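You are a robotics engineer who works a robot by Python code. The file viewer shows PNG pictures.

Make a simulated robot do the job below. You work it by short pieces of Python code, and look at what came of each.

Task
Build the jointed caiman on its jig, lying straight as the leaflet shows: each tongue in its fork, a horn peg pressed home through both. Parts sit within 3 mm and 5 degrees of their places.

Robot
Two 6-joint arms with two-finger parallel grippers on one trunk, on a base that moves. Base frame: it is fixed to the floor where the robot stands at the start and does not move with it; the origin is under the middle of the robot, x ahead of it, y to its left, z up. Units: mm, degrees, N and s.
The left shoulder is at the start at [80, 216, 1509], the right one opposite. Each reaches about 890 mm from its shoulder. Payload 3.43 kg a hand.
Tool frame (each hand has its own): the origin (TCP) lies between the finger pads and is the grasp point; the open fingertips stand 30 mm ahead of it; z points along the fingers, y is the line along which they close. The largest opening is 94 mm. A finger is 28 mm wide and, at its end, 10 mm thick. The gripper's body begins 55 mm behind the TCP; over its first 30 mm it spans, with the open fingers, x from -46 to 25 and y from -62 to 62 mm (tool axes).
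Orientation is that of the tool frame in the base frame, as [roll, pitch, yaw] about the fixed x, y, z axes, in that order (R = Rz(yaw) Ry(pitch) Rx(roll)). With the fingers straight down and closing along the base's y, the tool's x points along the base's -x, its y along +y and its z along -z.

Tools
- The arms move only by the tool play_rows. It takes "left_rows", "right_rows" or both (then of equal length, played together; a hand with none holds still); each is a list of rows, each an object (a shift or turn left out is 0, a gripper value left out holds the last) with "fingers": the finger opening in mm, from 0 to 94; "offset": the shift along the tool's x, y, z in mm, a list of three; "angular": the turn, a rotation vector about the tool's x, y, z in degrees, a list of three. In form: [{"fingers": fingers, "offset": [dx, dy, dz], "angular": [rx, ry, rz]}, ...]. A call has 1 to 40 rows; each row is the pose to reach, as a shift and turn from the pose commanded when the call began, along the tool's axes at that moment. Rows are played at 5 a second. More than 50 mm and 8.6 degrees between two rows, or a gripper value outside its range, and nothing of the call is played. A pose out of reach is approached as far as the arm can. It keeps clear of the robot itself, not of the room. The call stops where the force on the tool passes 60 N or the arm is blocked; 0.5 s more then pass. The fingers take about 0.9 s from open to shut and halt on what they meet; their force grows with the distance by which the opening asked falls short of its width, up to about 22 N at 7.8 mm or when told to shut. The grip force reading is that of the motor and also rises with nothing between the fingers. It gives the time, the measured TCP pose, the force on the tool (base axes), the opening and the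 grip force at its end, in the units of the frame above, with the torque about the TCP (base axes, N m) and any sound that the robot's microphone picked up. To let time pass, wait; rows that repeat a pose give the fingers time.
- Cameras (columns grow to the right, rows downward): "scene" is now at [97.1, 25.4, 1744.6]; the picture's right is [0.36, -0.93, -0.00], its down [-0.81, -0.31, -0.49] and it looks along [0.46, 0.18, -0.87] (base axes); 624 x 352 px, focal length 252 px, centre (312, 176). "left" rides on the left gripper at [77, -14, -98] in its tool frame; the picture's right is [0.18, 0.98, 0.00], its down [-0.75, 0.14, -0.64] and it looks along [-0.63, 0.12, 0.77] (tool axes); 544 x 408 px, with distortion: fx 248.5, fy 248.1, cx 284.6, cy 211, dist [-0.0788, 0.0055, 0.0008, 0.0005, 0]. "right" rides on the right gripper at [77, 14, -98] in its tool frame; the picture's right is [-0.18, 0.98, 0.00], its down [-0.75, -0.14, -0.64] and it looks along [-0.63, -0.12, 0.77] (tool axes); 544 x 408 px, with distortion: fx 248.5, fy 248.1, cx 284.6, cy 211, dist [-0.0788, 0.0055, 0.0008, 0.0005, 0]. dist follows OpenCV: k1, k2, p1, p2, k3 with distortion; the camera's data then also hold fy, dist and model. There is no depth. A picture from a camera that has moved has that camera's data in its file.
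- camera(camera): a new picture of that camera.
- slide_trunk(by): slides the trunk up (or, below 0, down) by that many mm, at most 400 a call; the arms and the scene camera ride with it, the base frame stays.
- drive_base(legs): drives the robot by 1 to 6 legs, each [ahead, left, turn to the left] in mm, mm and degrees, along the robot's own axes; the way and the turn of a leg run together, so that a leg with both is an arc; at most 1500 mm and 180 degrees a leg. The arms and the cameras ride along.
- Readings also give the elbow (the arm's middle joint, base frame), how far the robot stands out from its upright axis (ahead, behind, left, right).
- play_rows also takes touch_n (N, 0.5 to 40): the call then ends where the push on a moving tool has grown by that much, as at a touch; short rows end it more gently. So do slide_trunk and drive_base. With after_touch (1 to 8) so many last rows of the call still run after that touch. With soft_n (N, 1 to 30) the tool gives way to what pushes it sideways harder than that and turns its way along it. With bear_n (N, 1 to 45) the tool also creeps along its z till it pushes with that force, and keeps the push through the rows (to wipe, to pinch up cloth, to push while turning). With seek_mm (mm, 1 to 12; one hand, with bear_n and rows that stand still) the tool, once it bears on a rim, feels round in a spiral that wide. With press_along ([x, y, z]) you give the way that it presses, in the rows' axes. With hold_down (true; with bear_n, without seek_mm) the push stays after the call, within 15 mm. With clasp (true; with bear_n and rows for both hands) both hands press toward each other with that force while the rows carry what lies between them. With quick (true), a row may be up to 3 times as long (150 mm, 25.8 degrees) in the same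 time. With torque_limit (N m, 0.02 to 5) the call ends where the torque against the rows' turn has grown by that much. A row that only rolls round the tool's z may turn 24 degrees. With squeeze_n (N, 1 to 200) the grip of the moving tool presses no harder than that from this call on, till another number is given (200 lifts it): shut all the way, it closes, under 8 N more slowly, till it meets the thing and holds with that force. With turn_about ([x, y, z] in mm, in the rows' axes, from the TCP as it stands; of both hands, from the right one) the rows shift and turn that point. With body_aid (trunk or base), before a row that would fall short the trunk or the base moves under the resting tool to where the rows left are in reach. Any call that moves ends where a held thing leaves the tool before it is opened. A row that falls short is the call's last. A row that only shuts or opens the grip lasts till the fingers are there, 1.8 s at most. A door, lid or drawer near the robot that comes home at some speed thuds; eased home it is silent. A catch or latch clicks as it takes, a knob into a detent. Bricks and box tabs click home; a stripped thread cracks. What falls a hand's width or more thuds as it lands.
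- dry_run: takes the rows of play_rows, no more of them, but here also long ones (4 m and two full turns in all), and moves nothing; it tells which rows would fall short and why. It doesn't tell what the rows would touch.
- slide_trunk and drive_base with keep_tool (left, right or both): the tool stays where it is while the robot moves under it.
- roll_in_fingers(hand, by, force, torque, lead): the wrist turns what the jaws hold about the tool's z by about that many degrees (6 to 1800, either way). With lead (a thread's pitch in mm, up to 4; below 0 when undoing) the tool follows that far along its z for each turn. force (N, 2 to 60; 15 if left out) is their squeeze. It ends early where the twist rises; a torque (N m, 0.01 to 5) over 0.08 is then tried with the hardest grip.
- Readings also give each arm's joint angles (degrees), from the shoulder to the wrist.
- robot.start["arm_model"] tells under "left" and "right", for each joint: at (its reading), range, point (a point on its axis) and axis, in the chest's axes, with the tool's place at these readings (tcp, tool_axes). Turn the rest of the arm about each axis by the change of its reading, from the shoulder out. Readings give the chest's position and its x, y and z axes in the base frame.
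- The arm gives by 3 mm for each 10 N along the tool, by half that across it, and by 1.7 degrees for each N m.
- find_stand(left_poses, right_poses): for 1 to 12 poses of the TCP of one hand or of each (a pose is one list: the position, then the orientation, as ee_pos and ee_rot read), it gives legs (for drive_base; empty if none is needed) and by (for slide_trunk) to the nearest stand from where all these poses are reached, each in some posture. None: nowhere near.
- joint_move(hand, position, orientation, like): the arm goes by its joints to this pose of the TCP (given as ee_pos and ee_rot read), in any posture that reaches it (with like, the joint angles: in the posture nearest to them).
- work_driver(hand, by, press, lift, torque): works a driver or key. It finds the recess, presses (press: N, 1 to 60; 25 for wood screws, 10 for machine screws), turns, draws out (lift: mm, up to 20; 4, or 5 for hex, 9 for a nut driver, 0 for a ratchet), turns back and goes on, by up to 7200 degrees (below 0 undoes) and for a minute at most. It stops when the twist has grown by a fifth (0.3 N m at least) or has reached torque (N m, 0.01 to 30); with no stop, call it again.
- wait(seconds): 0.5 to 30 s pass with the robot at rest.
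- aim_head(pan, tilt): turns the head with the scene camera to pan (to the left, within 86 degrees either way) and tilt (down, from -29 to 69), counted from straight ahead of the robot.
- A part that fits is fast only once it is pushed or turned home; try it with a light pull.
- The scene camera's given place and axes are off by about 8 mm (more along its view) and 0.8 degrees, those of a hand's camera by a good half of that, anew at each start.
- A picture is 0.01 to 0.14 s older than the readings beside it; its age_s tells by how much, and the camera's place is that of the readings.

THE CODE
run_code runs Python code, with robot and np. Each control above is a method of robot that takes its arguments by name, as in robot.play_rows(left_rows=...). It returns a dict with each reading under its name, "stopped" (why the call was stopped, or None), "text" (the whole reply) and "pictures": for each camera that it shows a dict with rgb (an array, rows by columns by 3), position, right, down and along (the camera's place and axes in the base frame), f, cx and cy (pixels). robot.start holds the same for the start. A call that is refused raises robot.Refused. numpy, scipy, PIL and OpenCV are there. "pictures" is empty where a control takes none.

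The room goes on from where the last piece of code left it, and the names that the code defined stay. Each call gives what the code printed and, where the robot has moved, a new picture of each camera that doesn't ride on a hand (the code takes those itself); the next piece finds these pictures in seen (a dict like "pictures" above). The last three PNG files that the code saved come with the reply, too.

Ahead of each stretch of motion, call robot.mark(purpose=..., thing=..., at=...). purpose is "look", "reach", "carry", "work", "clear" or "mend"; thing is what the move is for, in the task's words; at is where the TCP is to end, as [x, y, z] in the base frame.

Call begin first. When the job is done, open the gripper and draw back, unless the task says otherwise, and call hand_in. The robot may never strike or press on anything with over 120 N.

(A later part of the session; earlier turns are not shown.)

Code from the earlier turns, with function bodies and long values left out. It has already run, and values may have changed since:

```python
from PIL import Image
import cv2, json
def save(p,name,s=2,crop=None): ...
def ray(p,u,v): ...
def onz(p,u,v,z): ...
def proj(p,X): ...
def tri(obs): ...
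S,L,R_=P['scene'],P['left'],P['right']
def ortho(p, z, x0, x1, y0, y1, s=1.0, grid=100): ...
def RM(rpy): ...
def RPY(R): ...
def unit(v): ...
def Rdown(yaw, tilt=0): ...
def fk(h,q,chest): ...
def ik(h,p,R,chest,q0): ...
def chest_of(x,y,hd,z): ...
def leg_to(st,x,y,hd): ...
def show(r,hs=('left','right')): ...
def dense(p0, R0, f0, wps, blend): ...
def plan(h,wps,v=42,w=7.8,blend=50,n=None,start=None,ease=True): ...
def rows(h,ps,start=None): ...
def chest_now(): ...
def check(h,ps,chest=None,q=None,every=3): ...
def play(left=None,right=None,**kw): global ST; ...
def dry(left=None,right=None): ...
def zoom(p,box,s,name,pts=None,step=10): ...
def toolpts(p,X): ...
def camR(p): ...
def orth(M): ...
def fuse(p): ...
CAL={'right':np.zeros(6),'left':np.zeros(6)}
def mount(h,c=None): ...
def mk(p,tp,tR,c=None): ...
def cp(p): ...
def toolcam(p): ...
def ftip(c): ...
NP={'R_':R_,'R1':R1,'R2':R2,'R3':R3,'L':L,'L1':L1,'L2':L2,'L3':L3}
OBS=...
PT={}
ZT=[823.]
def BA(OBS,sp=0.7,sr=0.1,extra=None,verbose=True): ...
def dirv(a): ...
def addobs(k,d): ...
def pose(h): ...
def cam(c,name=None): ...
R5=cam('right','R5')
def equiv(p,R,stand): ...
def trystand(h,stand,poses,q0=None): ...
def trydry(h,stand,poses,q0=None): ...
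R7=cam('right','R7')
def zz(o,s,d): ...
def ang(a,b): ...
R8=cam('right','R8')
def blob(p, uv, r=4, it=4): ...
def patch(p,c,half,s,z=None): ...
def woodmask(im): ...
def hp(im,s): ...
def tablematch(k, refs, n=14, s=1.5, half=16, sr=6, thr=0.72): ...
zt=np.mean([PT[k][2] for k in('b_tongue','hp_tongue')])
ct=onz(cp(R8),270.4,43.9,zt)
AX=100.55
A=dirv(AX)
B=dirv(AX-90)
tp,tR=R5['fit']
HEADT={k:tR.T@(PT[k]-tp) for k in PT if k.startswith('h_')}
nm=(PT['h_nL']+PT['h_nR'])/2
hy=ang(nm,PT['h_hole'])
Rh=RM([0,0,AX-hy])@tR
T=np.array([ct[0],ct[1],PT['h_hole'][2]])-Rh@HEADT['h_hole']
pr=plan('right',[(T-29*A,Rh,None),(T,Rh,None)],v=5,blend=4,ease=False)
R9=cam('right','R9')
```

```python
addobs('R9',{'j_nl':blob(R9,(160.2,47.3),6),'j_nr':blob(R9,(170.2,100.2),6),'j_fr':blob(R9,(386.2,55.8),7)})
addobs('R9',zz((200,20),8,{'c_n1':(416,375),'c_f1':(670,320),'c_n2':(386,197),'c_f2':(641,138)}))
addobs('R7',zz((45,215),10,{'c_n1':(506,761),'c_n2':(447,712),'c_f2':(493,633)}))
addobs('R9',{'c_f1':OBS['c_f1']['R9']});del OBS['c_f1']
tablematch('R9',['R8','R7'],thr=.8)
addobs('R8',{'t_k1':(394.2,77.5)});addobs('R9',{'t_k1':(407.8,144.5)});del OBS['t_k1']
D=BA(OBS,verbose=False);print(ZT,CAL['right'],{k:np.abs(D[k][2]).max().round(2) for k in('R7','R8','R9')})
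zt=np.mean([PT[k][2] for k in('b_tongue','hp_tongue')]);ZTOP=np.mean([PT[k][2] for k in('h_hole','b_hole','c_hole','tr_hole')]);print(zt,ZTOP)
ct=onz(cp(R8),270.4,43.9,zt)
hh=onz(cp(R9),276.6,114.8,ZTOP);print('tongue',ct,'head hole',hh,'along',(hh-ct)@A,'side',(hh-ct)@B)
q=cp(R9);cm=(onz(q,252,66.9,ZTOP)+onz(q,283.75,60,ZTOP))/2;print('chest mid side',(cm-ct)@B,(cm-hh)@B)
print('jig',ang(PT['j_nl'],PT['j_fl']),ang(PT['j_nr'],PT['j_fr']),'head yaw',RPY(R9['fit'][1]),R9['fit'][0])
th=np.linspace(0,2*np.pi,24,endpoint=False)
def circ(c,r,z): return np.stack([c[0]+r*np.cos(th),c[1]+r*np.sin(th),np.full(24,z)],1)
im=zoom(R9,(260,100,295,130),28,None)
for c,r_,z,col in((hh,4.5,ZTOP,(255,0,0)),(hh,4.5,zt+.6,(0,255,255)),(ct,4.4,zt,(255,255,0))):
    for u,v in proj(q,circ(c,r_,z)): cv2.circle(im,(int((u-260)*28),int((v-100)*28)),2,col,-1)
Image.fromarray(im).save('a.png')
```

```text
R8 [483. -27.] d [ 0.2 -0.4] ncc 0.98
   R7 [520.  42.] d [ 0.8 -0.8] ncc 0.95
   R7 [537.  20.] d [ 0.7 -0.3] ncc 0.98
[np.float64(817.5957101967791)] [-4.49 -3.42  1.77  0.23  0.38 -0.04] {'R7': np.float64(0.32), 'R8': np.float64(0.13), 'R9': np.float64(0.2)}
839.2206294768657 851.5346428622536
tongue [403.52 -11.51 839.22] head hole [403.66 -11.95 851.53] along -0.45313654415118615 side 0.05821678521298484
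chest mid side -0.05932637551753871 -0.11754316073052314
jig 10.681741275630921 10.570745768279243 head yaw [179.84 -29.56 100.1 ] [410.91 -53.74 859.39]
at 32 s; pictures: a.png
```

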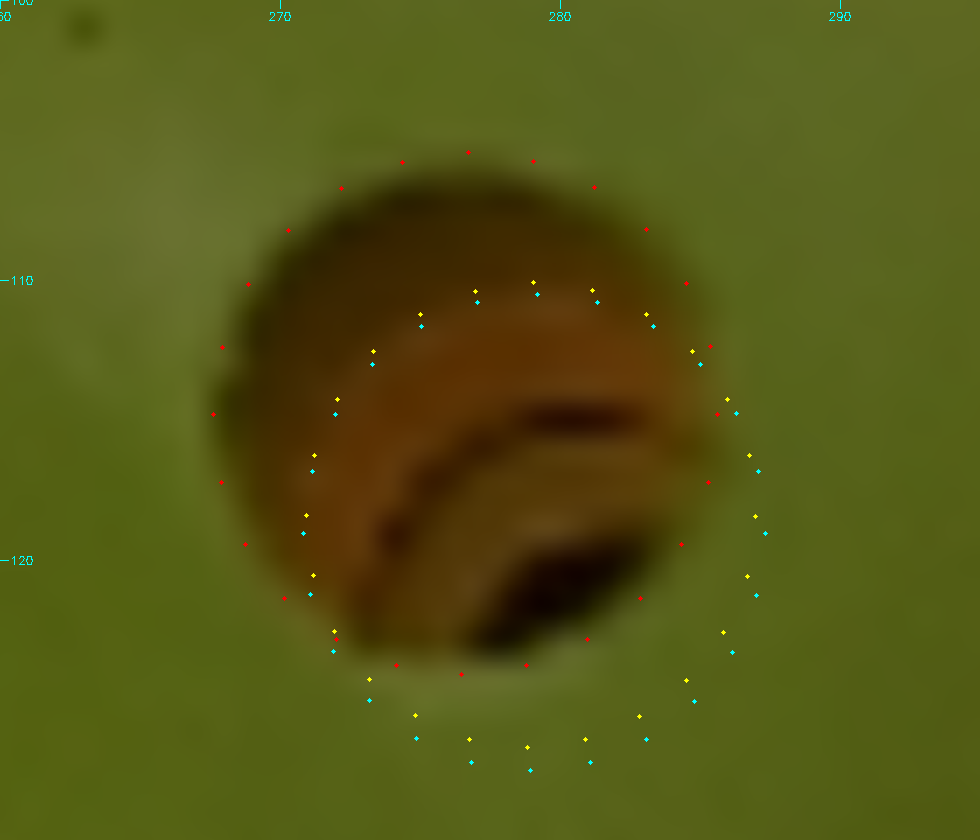

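```python
a=zoom(L,(0,205,100,260),10,None);b=zoom(R_,(450,135,544,205),10,None);c=zoom(R7,(315,180,350,250),8,None)
im=np.zeros((1260,1300,3),np.uint8);im[:550,:1000]=a;im[560:,:940]=b;im[560:1120,960:1240]=c;Image.fromarray(im).save('a.png')
```

```text
at 32 s; pictures: a.png
```

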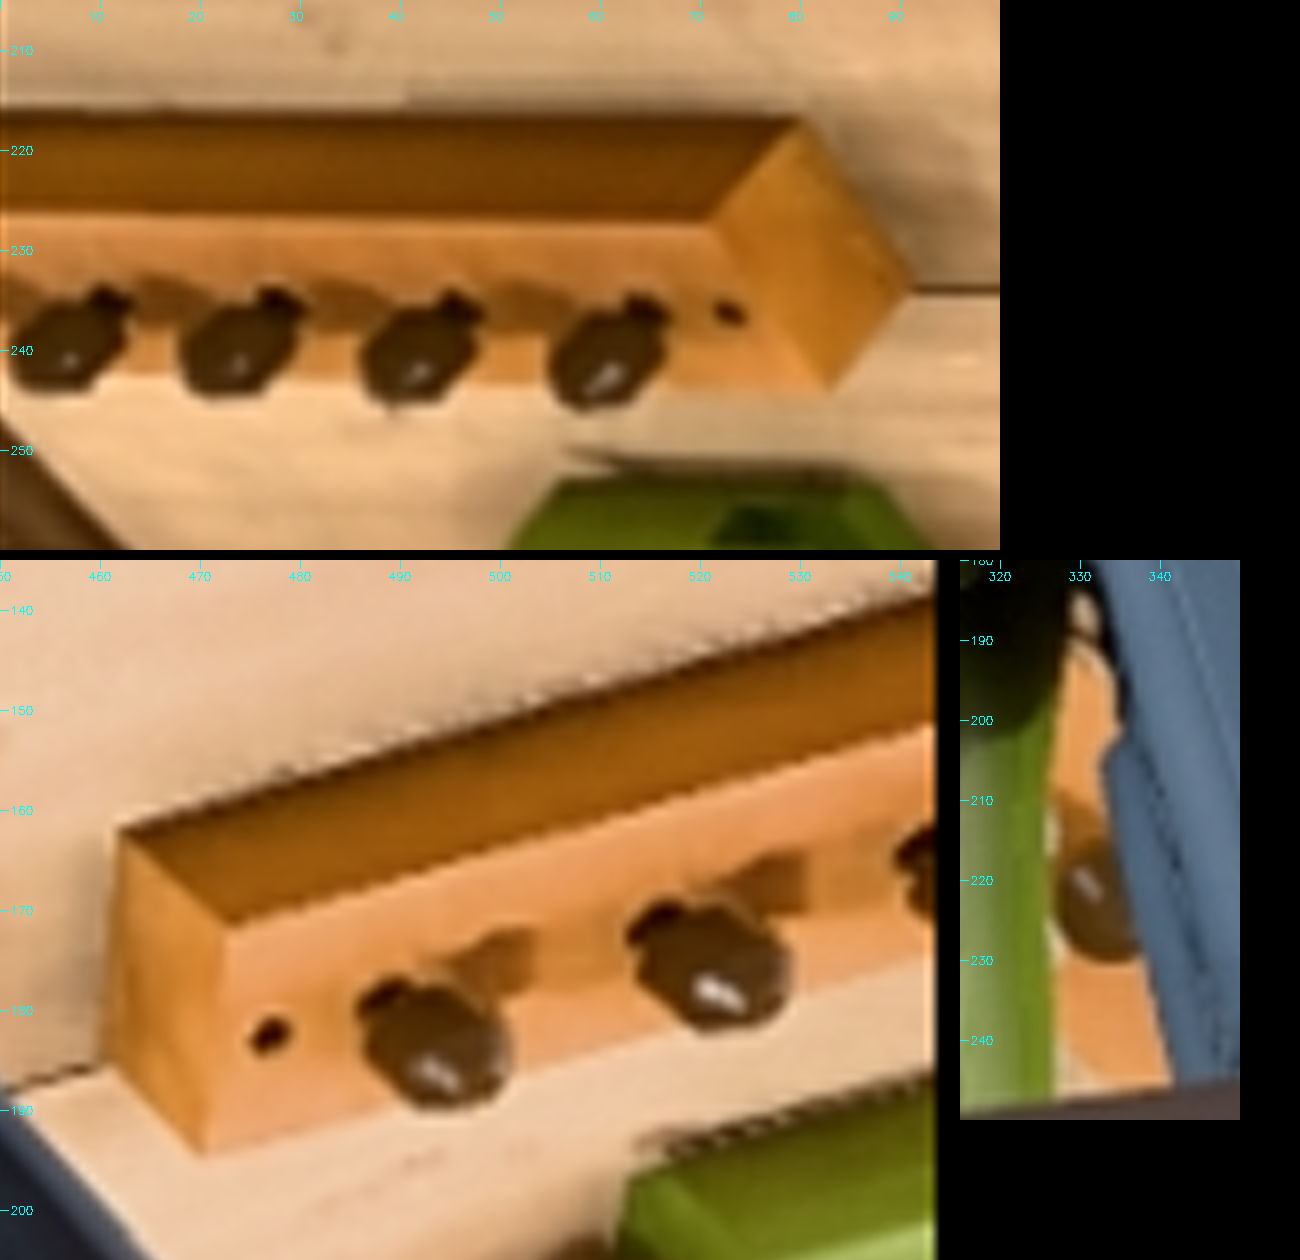

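```python
addobs('L',{'rk_s1':(73.0,236.2)});addobs('R7',{'rk_s1':(239.6,143.7)})
addobs('L',{'pg4':(23.8*0+6.7,239.8)});addobs('R_',{'pg4':(521.5,175.8)});addobs('R7',{'pg4':(333.5,223.3)})
for k in('rk_s1','pg4'): print(k,tri([(cp(NP[n]),*uv) for n,uv in OBS[k].items()]))
p4=tri([(cp(NP[n]),*uv) for n,uv in OBS['pg4'].items()])[0];del OBS['pg4']
for uv in ((60.6,240.7),(42,240.4),(23.8,240)): print(onz(cp(L),*uv,p4[2]))
p5=onz(cp(R_),493.7,183.5,p4[2]);print(p5)
Rp=Rdown(AX+90);pre=np.array([p5[0],p5[1],p5[2]+30+38])
p0,R0=pose('right');p0=p0+0.45*A
pr=[(p0,R0,0),(p0,R0,66)]
pr2=plan('right',[(p0+[0,0,48],Rdown(AX,16),66),((540,-110,940),Rdown(145,4),50),(pre,Rp,34)],v=36,blend=[18,80],start=(p0,R0));
pr2=[(p,R,66 if i<5 else f) for i,(p,R,f) in enumerate(pr2)]
check('right',pr2,every=1);dry(right=pr+pr2)
```

```text
rk_s1 (array([676.48,  20.74, 847.27]), [0.17, 0.17])
pg4 (array([ 702.44, -114.28,  860.26]), [0.76, 1.58, 1.37])
[677.69   5.24 860.26]
[685.43 -33.48 860.26]
[693.17 -73.18 860.26]
[ 711.23 -153.65  860.26]
0 p [411. -53. 866.] q [  13.  -20.    0.  119.   27. -107.   77.] err 0.0 elbow [ 112.  -97. 1030.] wrist [ 427. -147. 1048.]
1 p [411. -53. 886.] q [   9.  -20.    0.  125.   23. -109.   82.] err 0.0 elbow [ 109. -104. 1031.] wrist [ 424. -129. 1076.]
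2 p [417. -56. 907.] q [   4.  -18.    0.  129.   17. -113.   84.] err 0.0 elbow [ 118. -111. 1028.] wrist [ 428. -110. 1104.]
3 p [437. -65. 914.] q [   4.  -15.    0.  127.   15. -115.   76.] err 3.0 elbow [ 140. -111. 1024.] wrist [ 447. -111. 1112.]
4 p [457. -74. 919.] q [   5.  -12.    0.  126.   12. -115.   68.] err 10.0 elbow [ 157. -111. 1022.] wrist [ 463. -112. 1115.]
5 p [479. -83. 924.] q [   5.   -9.    0.  124.   10. -115.   60.] err 15.7 elbow [ 176. -111. 1020.] wrist [ 481. -113. 1119.]
6 p [500. -92. 929.] q [   5.   -6.    0.  121.    7. -115.   51.] err 19.2 elbow [ 197. -111. 1020.] wrist [ 499. -115. 1122.]
7 p [ 522. -100.  932.] q [   5.   -3.    0.  119.    5. -115.   43.] err 20.2 elbow [ 218. -111. 1020.] wrist [ 520. -115. 1126.]
8 p [ 546. -109.  935.] q [   5.    1.    0.  115.    3. -115.   35.] err 18.8 elbow [ 241. -112. 1022.] wrist [ 543. -116. 1129.]
9 p [ 572. -117.  936.] q [   6.    5.    0.  110.    2. -115.   26.] err 16.0 elbow [ 269. -113. 1027.] wrist [ 571. -123. 1132.]
10 p [ 599. -125.  936.] q [   7.   10.    0.  105.    1. -115.   17.] err 10.7 elbow [ 298. -115. 1034.] wrist [ 601. -129. 1134.]
11 p [ 627. -132.  934.] q [   8.   15.    0.   99.    1. -115.    9.] err 2.7 elbow [ 327. -118. 1043.] wrist [ 632. -135. 1137.]
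12 p [ 656. -139.  932.] q [   8.   19.    0.   92.    0. -113.    1.] err 0.0 elbow [ 352. -121. 1054.] wrist [ 660. -141. 1137.]
13 p [ 684. -147.  930.] q [   9.   23.    0.   86.    0. -110.   -7.] err 0.0 elbow [ 375. -124. 1066.] wrist [ 686. -147. 1135.]
14 p [ 704. -152.  929.] q [   9.   26.    0.   81.    0. -107.  -13.] err 0.0 elbow [ 391. -127. 1076.] wrist [ 705. -152. 1134.]
15 p [ 711. -154.  928.] q [   9.   27.    0.   79.    0. -106.  -15.] err 0.0 elbow [ 397. -128. 1079.] wrist [ 711. -154. 1133.]
DRY: right hand would fall short: row 7, 8, 9, 10, 11, 12, 13, 14, 15, 16, 17 (row 7: joint 5 at its end (1 is at the shoulder); short by 24.0 mm and 7.0 degrees; another posture of the arm reaches the last pose; with body_aid the robot looks for a place from which the rows are in reach)
at 32 s; pictures: scene
```

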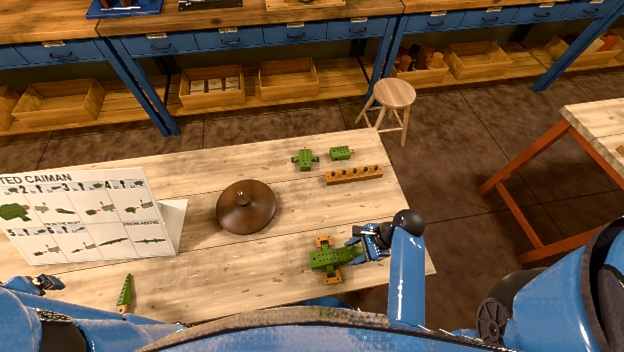

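```python
robot.mark(purpose="clear",thing="caiman's head",at=[411,-53,914])
play(right=pr)
ST=robot.slide_trunk(by=55);show(ST,['right'])
R10=cam('right','R10');save(R10,'a.png',2)
pr=plan('right',[((540,-110,935),Rdown(145,4),50),(pre,Rp,34)],v=38,blend=80)
check('right',pr,every=2);dry(right=pr)
```

```text
t 32.6 stopped: None base [102.0, 101.9, 4.5] chest z 1383.7
right [409.7, -53.1, 858.6] [179.9, -29.5, 100.2] F [0.8, -0.2, -0.1] T [-0.02, 0.03, -0.01] open 66.3 grip 0.0 q [14.4, -19.5, 0.0, 117.4, 28.9, -106.8, 76.1] elbow [113.6, -96.4, 1027.4]
>> right joints allow a turn about the tool's z of: [90.0, -240.0]
t 33.9 stopped: None base [102.0, 101.8, 4.5] chest z 1436.7
right [409.7, -52.9, 913.7] [179.9, -29.5, 100.2] F [0.8, -0.5, -0.2] T [0.02, 0.03, -0.02] open 66.3 grip 0.0 q [14.4, -19.6, 0.0, 117.6, 28.9, -106.8, 76.1] elbow [111.7, -97.3, 1080.4]
0 p [415. -55. 914.] q [  14.  -18.    0.  117.   28. -108.   75.] err 0.0 elbow [ 119.  -99. 1081.] wrist [ 434. -151. 1094.]
2 p [449. -70. 920.] q [  11.  -12.    0.  115.   22. -111.   66.] err 0.0 elbow [ 157. -107. 1075.] wrist [ 472. -143. 1110.]
4 p [486. -86. 926.] q [   8.   -6.    0.  112.   14. -113.   54.] err 0.0 elbow [ 195. -112. 1073.] wrist [ 510. -133. 1124.]
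6 p [ 526. -102.  930.] q [   6.   -1.    0.  108.    6. -112.   41.] err 0.0 elbow [ 228. -113. 1074.] wrist [ 542. -121. 1134.]
8 p [ 573. -117.  933.] q [   6.    6.    0.  101.    2. -110.   25.] err 0.0 elbow [ 268. -114. 1080.] wrist [ 583. -123. 1137.]
10 p [ 628. -132.  932.] q [   7.   14.    0.   91.    1. -106.    9.] err 0.0 elbow [ 318. -118. 1094.] wrist [ 635. -135. 1136.]
12 p [ 684. -147.  929.] q [   9.   22.    0.   78.    0. -101.   -7.] err 0.0 elbow [ 368. -124. 1116.] wrist [ 686. -147. 1134.]
14 p [ 711. -154.  928.] q [  9.  27.   0.  70.   0. -97. -15.] err 0.0 elbow [ 393. -128. 1130.] wrist [ 711. -154. 1133.]
DRY: every row is in reach
at 34 s; pictures: scene, a.png
```

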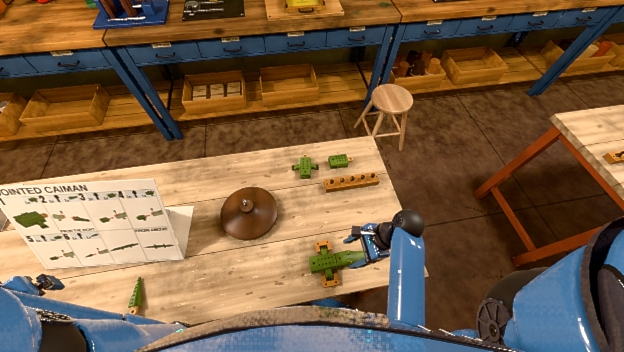

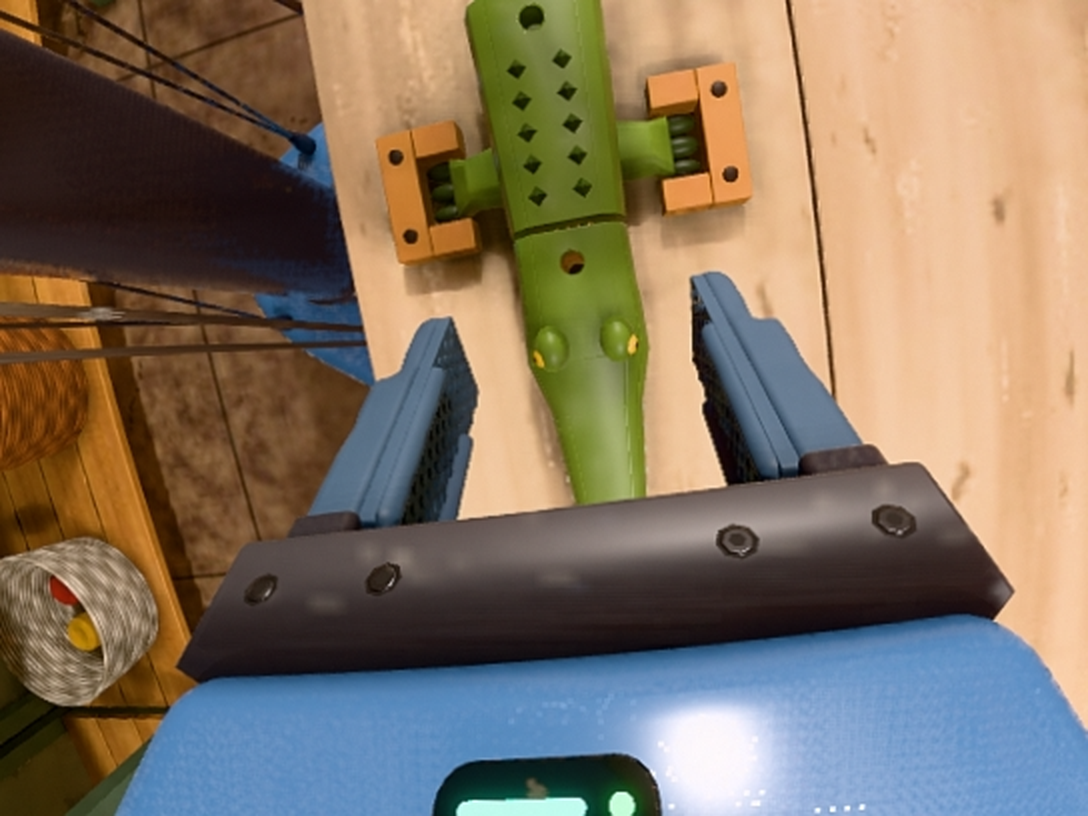

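```python
robot.mark(purpose="reach",thing="horn peg",at=list(pre))
play(right=pr)
R11=cam('right','R11');save(R11,'a.png',2.5);zoom(R11,(230,80,430,200),6,'b.png')
zoom(R10,(180,0,380,200),6,'c.png')
```

```text
t 38.1 stopped: None base [102.0, 101.8, 4.5] chest z 1436.7
right [710.6, -151.5, 929.2] [-179.8, 0.1, -169.4] F [-0.6, 0.2, -0.5] T [-0.02, -0.02, 0.0] open 34.3 grip 0.0 q [8.8, 26.5, 0.0, 71.1, 0.0, -97.4, -15.0] elbow [389.1, -122.4, 1129.5]
>> right joints allow a turn about the tool's z of: [180.0, -150.0]
at 38 s; pictures: scene, a.png, b.png, c.png
```

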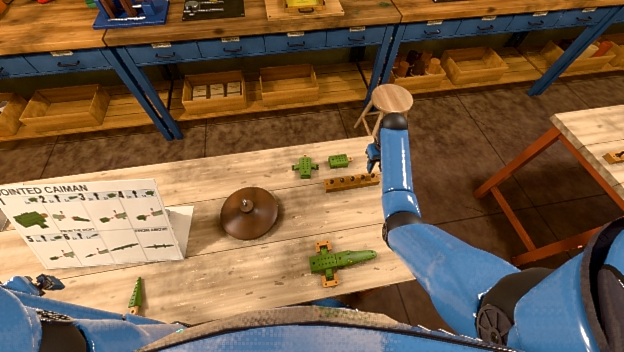

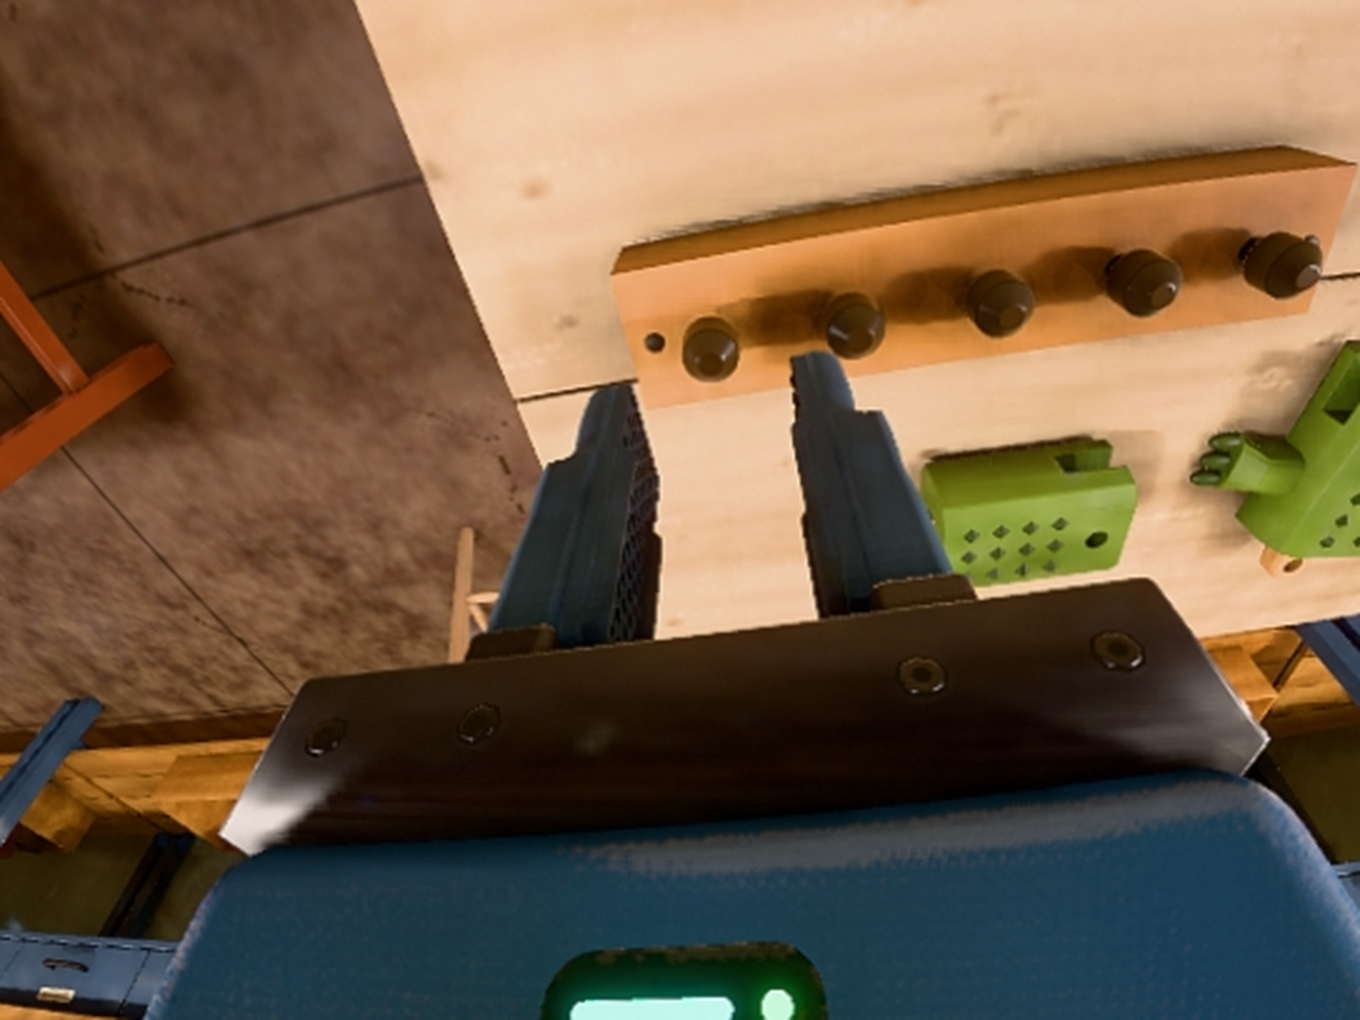

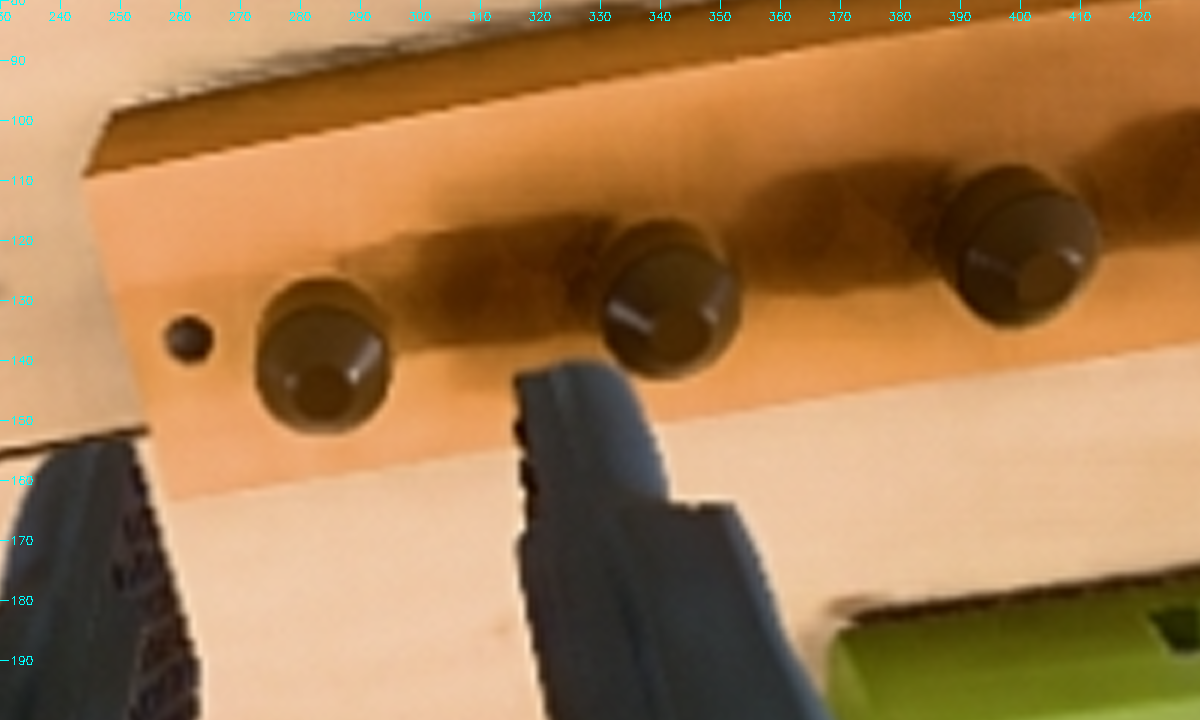

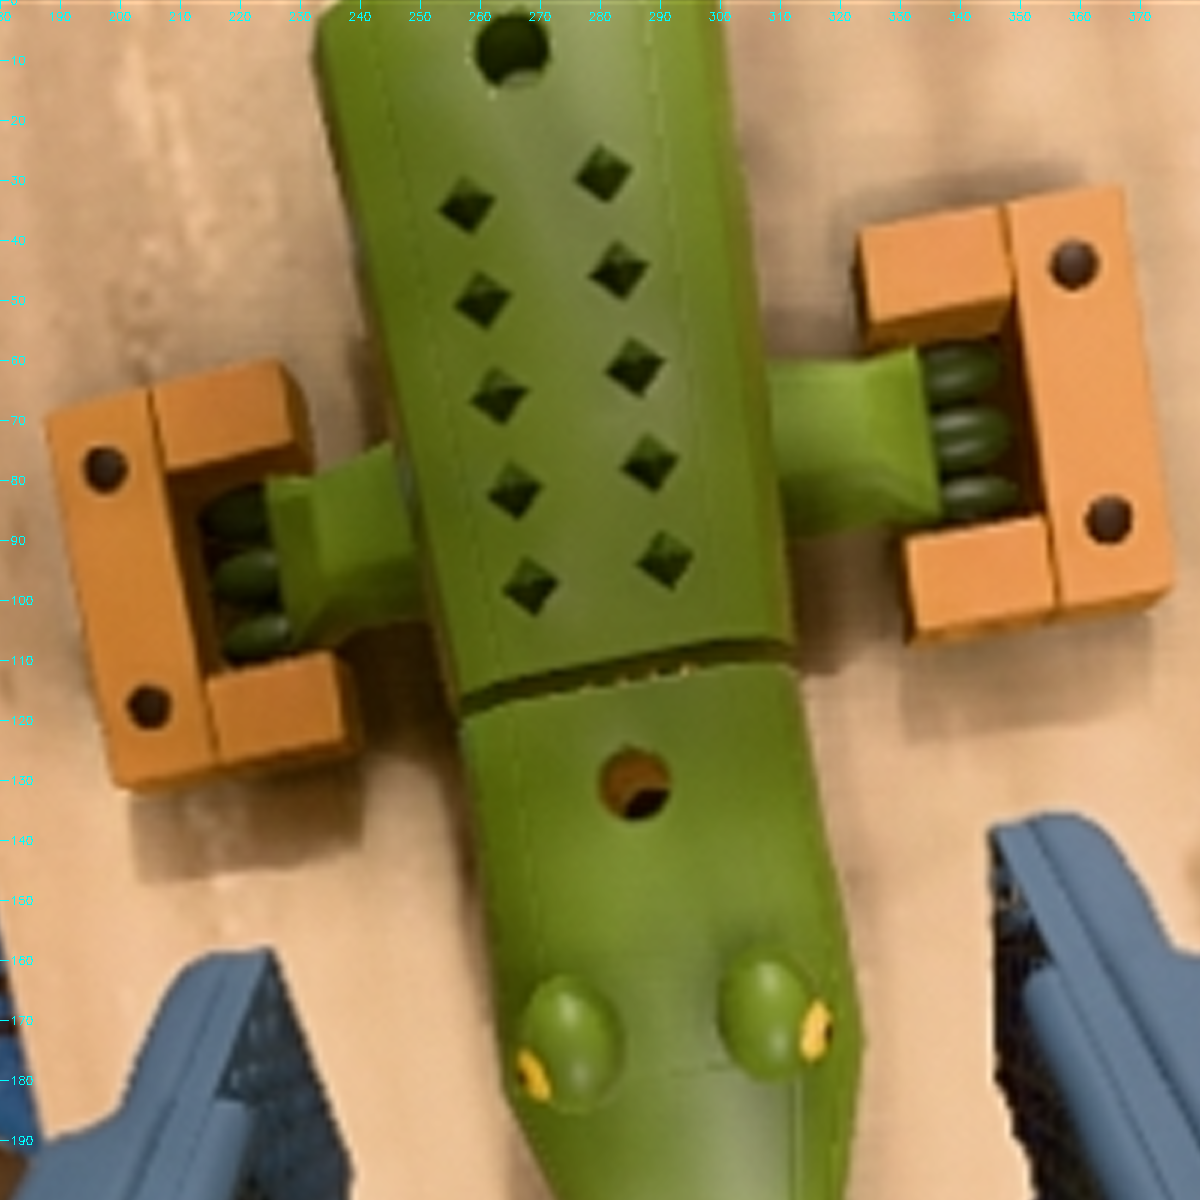

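```python
addobs('R10',zz((180,0),6,{'j_nl':(105,469),'j_nr':(149,707),'j_fl':(1074,264),'j_fr':(1108,520),'c_hole':(513,48),'c_n1':(531,585),'c_n2':(514,490),'J1':(635,785)}))
addobs('R9',{'J1':(276.6,114.8)})
addobs('R11',{'rk_s2':(261.6,136.5),'b_hole':blob(R11,(438.5,215.7),5)});addobs('R_',{'rk_s2':(477.0,182.4)})
addobs('R11',{'rk_c1':(243.6,109.3),'rk_c2':(258.0,163.3)});addobs('R_',{'rk_c1':(472.6,171.8),'rk_c2':(470.0,194.6)})
tablematch('R10',['R8','R9','R7'],thr=.85);tablematch('R11',['R7','R_'],thr=.75)
D=BA(OBS,verbose=False);print(ZT,CAL['right'],{k:np.abs(D[k][2]).max().round(2) for k in('R7','R8','R9','R10','R11','R_')})
for k in('J1','c_hole','rk_s1','rk_s2','rk_c1','rk_c2','j_nl','j_nr','j_fl','j_fr'): print(k,PT[k])
print('jig',ang(PT['j_nl'],PT['j_fl']),ang(PT['j_nr'],PT['j_fr']),'rack',ang(PT['rk_s2'],PT['rk_s1']),np.linalg.norm(PT['rk_s2']-PT['rk_s1']))
zoom(R11,(385,80,544,135),9,'a.png')
```

```text
R8 [553. -22.] d [ 0.2 -0.5] ncc 0.97
   R9 [520.  42.] d [ 0.  -0.1] ncc 0.92
   R9 [537.  18.] d [ 0.1 -0.2] ncc 0.99
   R7 [520.  42.] d [ 0.1 -0.2] ncc 0.99
   R7 [537.  20.] d [ 0.3 -0.2] ncc 0.97
   R7 [ 825. -134.] d [ 1.9 -3. ] ncc 0.83
   R_ [ 677. -208.] d [-1.8 -0.6] ncc 0.96
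[np.float64(817.7007251357885)] [-4.56 -3.45  1.61  0.27  0.42 -0.08] {'R7': np.float64(0.66), 'R8': np.float64(0.08), 'R9': np.float64(0.19), 'R10': np.float64(0.24), 'R11': np.float64(0.56), 'R_': np.float64(1.67)}
J1 [403.41 -11.8  849.22]
c_hole [388.05  71.17 851.62]
rk_s1 [676.82  20.52 847.49]
rk_s2 [ 713.07 -169.92  847.82]
rk_c1 [ 693.07 -181.78  847.06]
rk_c2 [ 735.95 -173.92  847.35]
j_nl [330.08  32.68 829.91]
j_nr [335.79   1.28 830.22]
j_fl [455.98  56.4  829.81]
j_fr [461.79  24.93 829.91]
jig 10.66695402697162 10.630337812824784 rack 100.77719721520195 193.86306950142043
at 38 s; pictures: a.png
```

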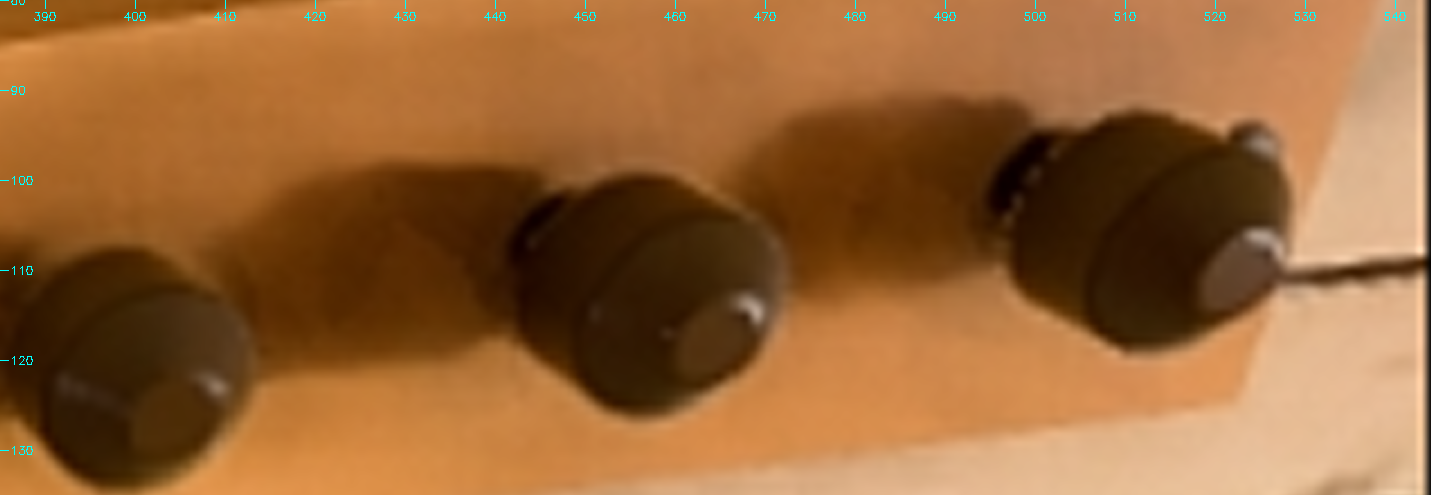

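```python
AX=100.64;A=dirv(AX);B=dirv(AX-90)
rc=(PT['rk_s1']+PT['rk_s2'])/2;q=cp(R11)
tops=[(522.7,110.4),(464.6,117.8),(403.6,126.2),(343.3,135.8),(283.6,145.3)]
for z in (866,870,874):
    X=np.array([onz(q,*t,z) for t in tops]);print(z,(X-rc)@A,(X-rc)@B)
def overlay(p,box,s,sets,name=None):
    im=zoom(p,box,s,None)
    for X,col in sets:
        for u,v in proj(cp(p),X): cv2.circle(im,(int((u-box[0])*s),int((v-box[1])*s)),1,col,-1)
    if name: Image.fromarray(im).save(name)
    return im
PEG=[rc+A*o for o in (80,40,0,-40,-80)]
def pegsets(z1,z2,z3): 
    S_=[]
    for c in PEG: S_+=[(circ(c,8,z1),(255,0,0)),(circ(c,8,z2),(0,255,255)),(circ(c,3.2,z3),(255,255,0)),(circ(c,4.5,847.2),(0,255,0))]
    return S_
ss=pegsets(855,864,870)
overlay(R11,(385,80,544,135),9,ss,'a.png');overlay(R11,(250,105,360,160),12,ss,'b.png');overlay(R_,(470,155,544,200),14,ss,'c.png')
```

```text
866 [ 83.05  41.98   0.78 -39.55 -80.41] [1.56 1.7  1.66 1.99 1.84]
870 [ 79.29  39.24  -0.92 -40.24 -80.08] [-0.26 -0.12 -0.16  0.17  0.01]
874 [ 75.52  36.51  -2.62 -40.93 -79.74] [-2.07 -1.94 -1.98 -1.66 -1.81]
at 38 s; pictures: a.png, b.png, c.png
```

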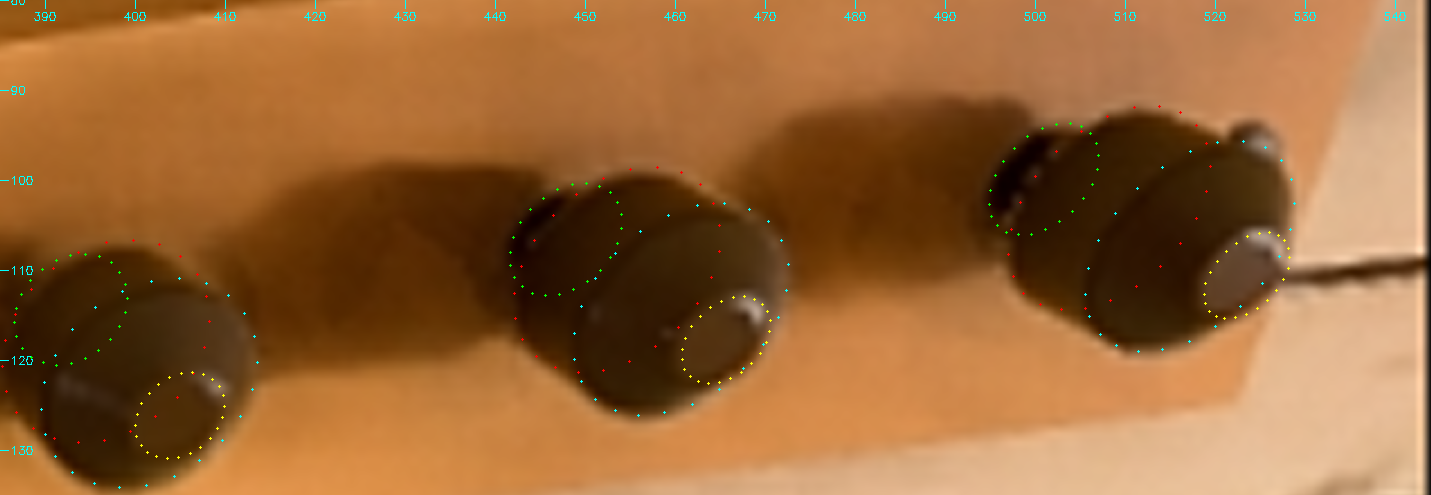

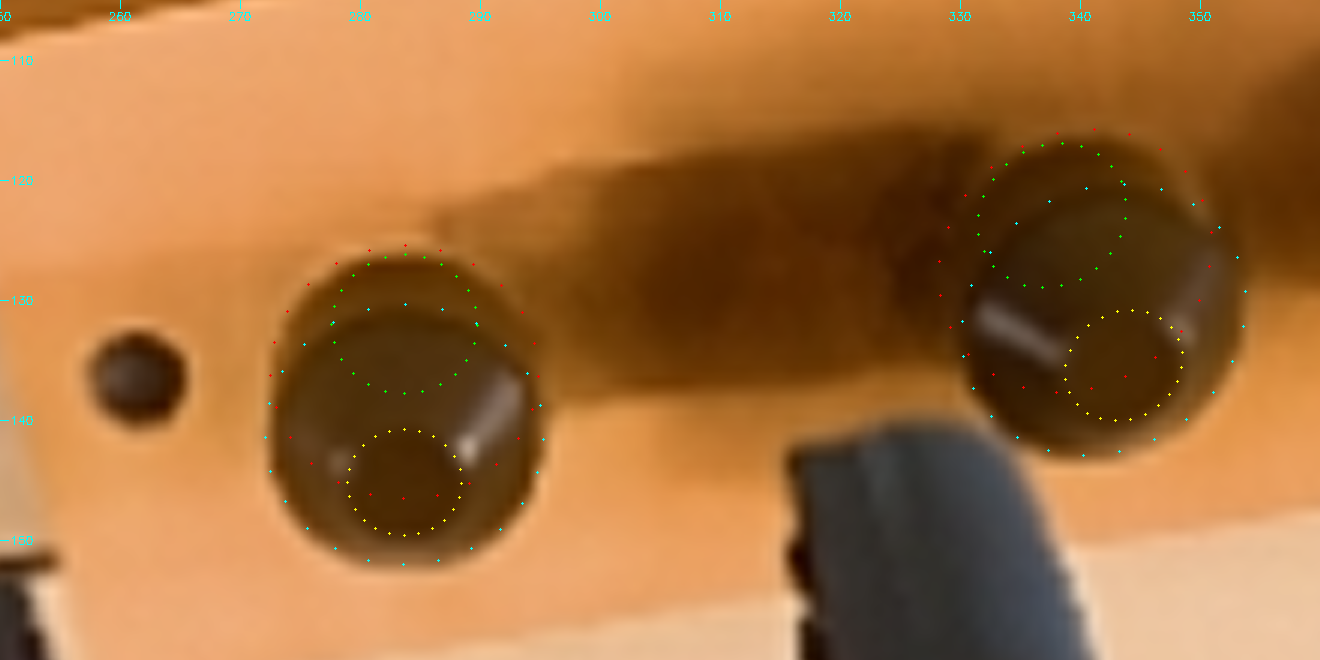

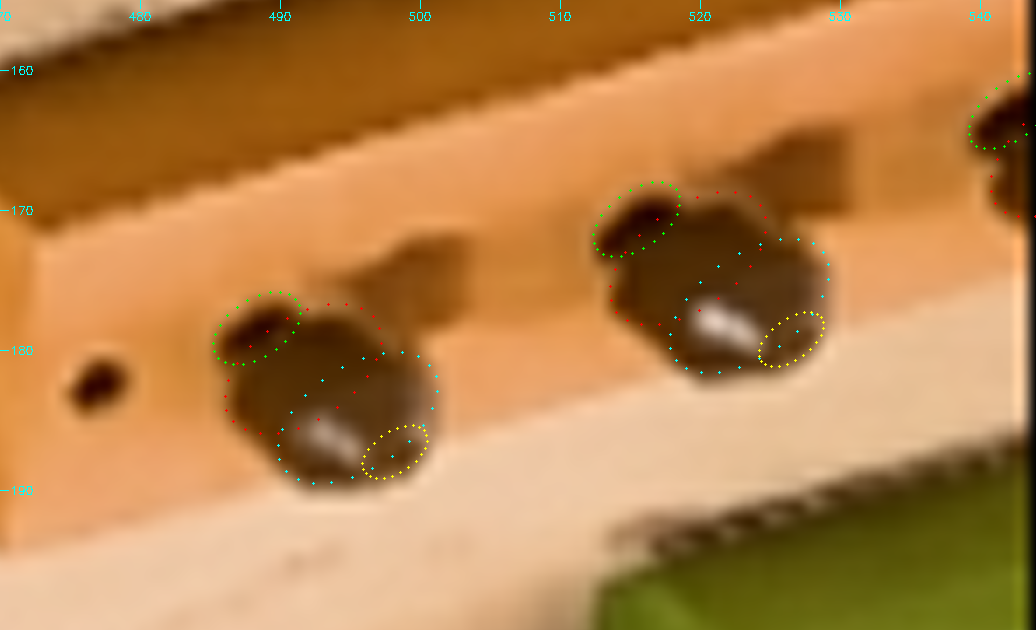

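```python
PEG=[onz(cp(R11),*t,869.6) for t in tops];print(PEG)
Rp=Rdown(AX+90);G=PEG[4].copy();G[2]=886.5
robot.mark(purpose="reach",thing="horn peg",at=list(G))
play(right=plan('right',[(G,Rp,28)],v=18)+[(G,Rp,0)])
R12=cam('right','R12');zoom(R12,(230,110,350,220),9,'a.png');print(fuse(R12)[0],G)
```

```text
[array([680.16,   3.58, 869.6 ]), array([687.71, -35.85, 869.6 ]), array([695.1 , -75.44, 869.6 ]), array([ 702.7 , -114.12,  869.6 ]), array([ 709.92, -153.4 ,  869.6 ])]
t 40.0 stopped: None base [102.0, 101.8, 4.5] chest z 1436.7
right [708.6, -154.7, 887.6] [-179.9, 0.0, -169.4] F [0.0, 0.1, -0.6] T [0.02, -0.01, 0.02] open 14.6 grip 21.9 q [9.1, 26.6, 0.0, 63.4, 0.0, -90.0, -15.3] elbow [389.8, -127.4, 1131.2]
>> right joints allow a turn about the tool's z of: [180.0, -150.0]
[ 708.67 -154.11  887.66] [ 709.92 -153.4   886.5 ]
at 40 s; pictures: scene, a.png
```

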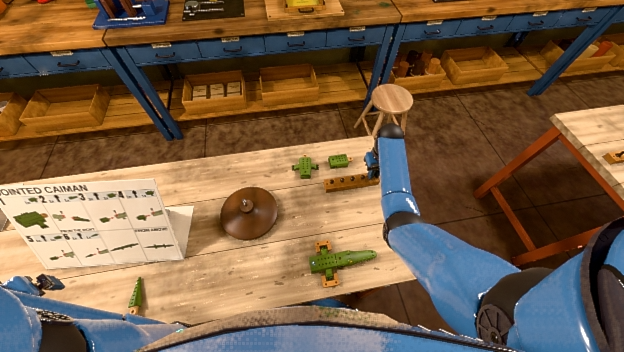

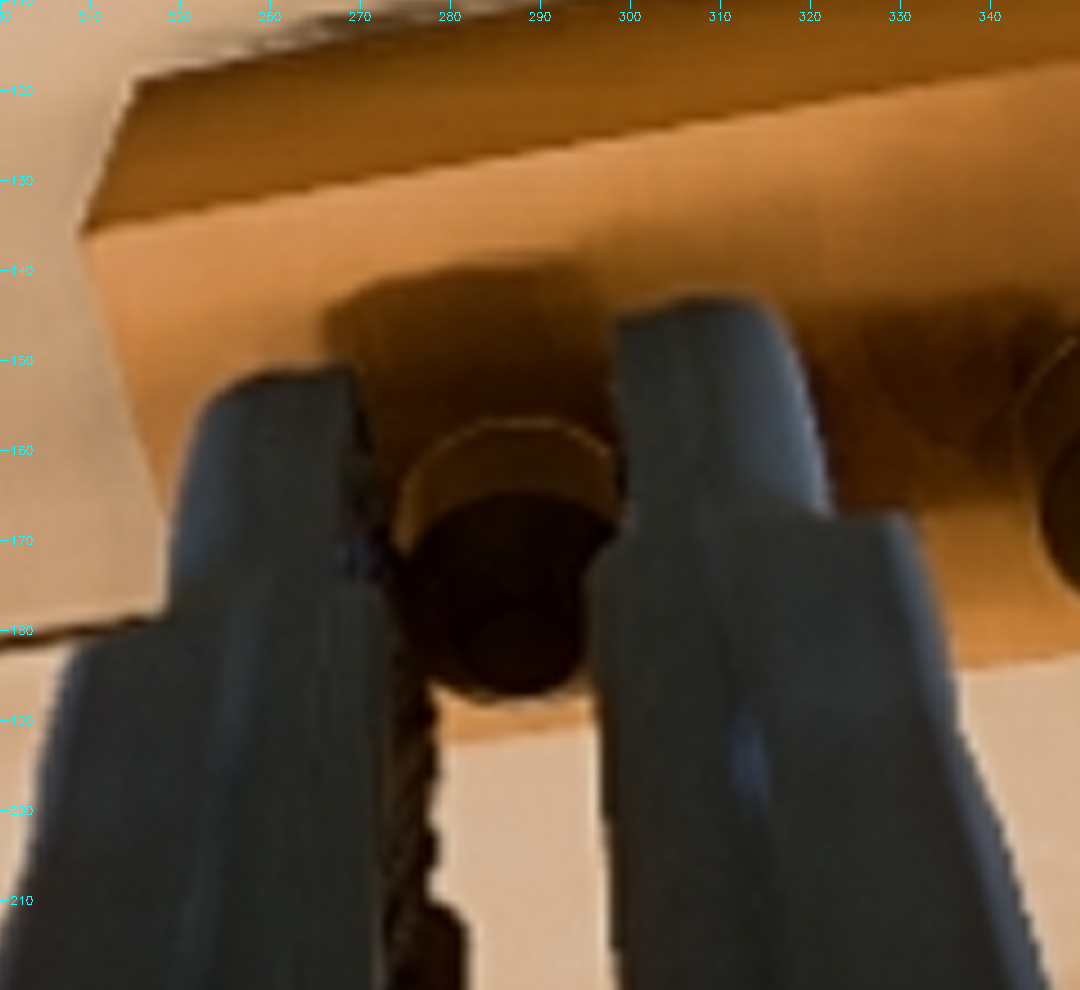

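```python
addobs('R12',{'rk_c1':(238.8,136.3)})
Rq=Rdown(AX+180);p0,R0=pose('right');J1=PT['J1'].copy()
H=np.array([J1[0],J1[1],933.])
pr=plan('right',[(p0+[0,0,58],None,None),(H+[45,-12,9],Rdown(AX+172),None),(H,Rq,None)],v=36,blend=[20,22])
check('right',pr,every=2);dry(right=pr)
robot.mark(purpose="carry",thing="horn peg",at=list(H))
play(right=pr)
R13=cam('right','R13');save(R13,'a.png',2.5);zoom(R13,(245,105,325,195),12,'b.png',proj(cp(R13),[PT['J1'],toolpts(cp(R13),[0,0,70])]))
```

```text
0 p [ 709. -154.  896.] q [  9.  27.   0.  65.  -0. -92. -15.] err 0.0 elbow [ 391. -128. 1129.] wrist [ 709. -154. 1101.]
2 p [ 697. -149.  945.] q [   9.   24.    0.   77.   -0. -102.  -18.] err 0.0 elbow [ 380. -125. 1122.] wrist [ 697. -148. 1150.]
4 p [ 651. -125.  945.] q [   6.   17.    0.   89.   -0. -106.  -30.] err 0.0 elbow [ 336. -116. 1100.] wrist [ 651. -125. 1150.]
6 p [ 603. -101.  944.] q [   3.    9.    0.   99.   -0. -108.  -42.] err 0.0 elbow [ 290. -109. 1085.] wrist [ 603. -101. 1149.]
8 p [556. -78. 944.] q [  -1.    2.    0.  108.   -0. -110.  -53.] err 0.0 elbow [ 246. -107. 1076.] wrist [ 556.  -78. 1149.]
10 p [510. -54. 943.] q [  -6.   -5.    0.  115.   -0. -110.  -63.] err 0.0 elbow [ 204. -110. 1073.] wrist [ 510.  -54. 1148.]
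12 p [463. -31. 942.] q [ -12.  -11.    0.  121.    0. -110.  -71.] err 0.0 elbow [ 165. -121. 1074.] wrist [ 463.  -31. 1147.]
14 p [412. -14. 935.] q [ -20.  -18.    0.  125.    0. -107.  -75.] err 0.0 elbow [ 125. -144. 1081.] wrist [ 412.  -14. 1140.]
15 p [403. -12. 933.] q [ -21.  -19.    0.  126.    0. -107.  -75.] err 0.0 elbow [ 120. -149. 1083.] wrist [ 403.  -12. 1138.]
DRY: every row is in reach
t 43.6 stopped: None base [102.0, 101.8, 4.5] chest z 1436.7
right [403.3, -13.6, 930.2] [-179.8, 0.2, -79.3] F [0.3, -0.8, 0.0] T [0.0, -0.02, 0.0] open 14.6 grip 22.7 q [-20.9, -19.9, 0.0, 125.9, 0.2, -105.7, -75.3] elbow [116.7, -149.8, 1085.3]
>> right joints allow a turn about the tool's z of: [240.0, -90.0]
at 44 s; pictures: scene, a.png, b.png
```

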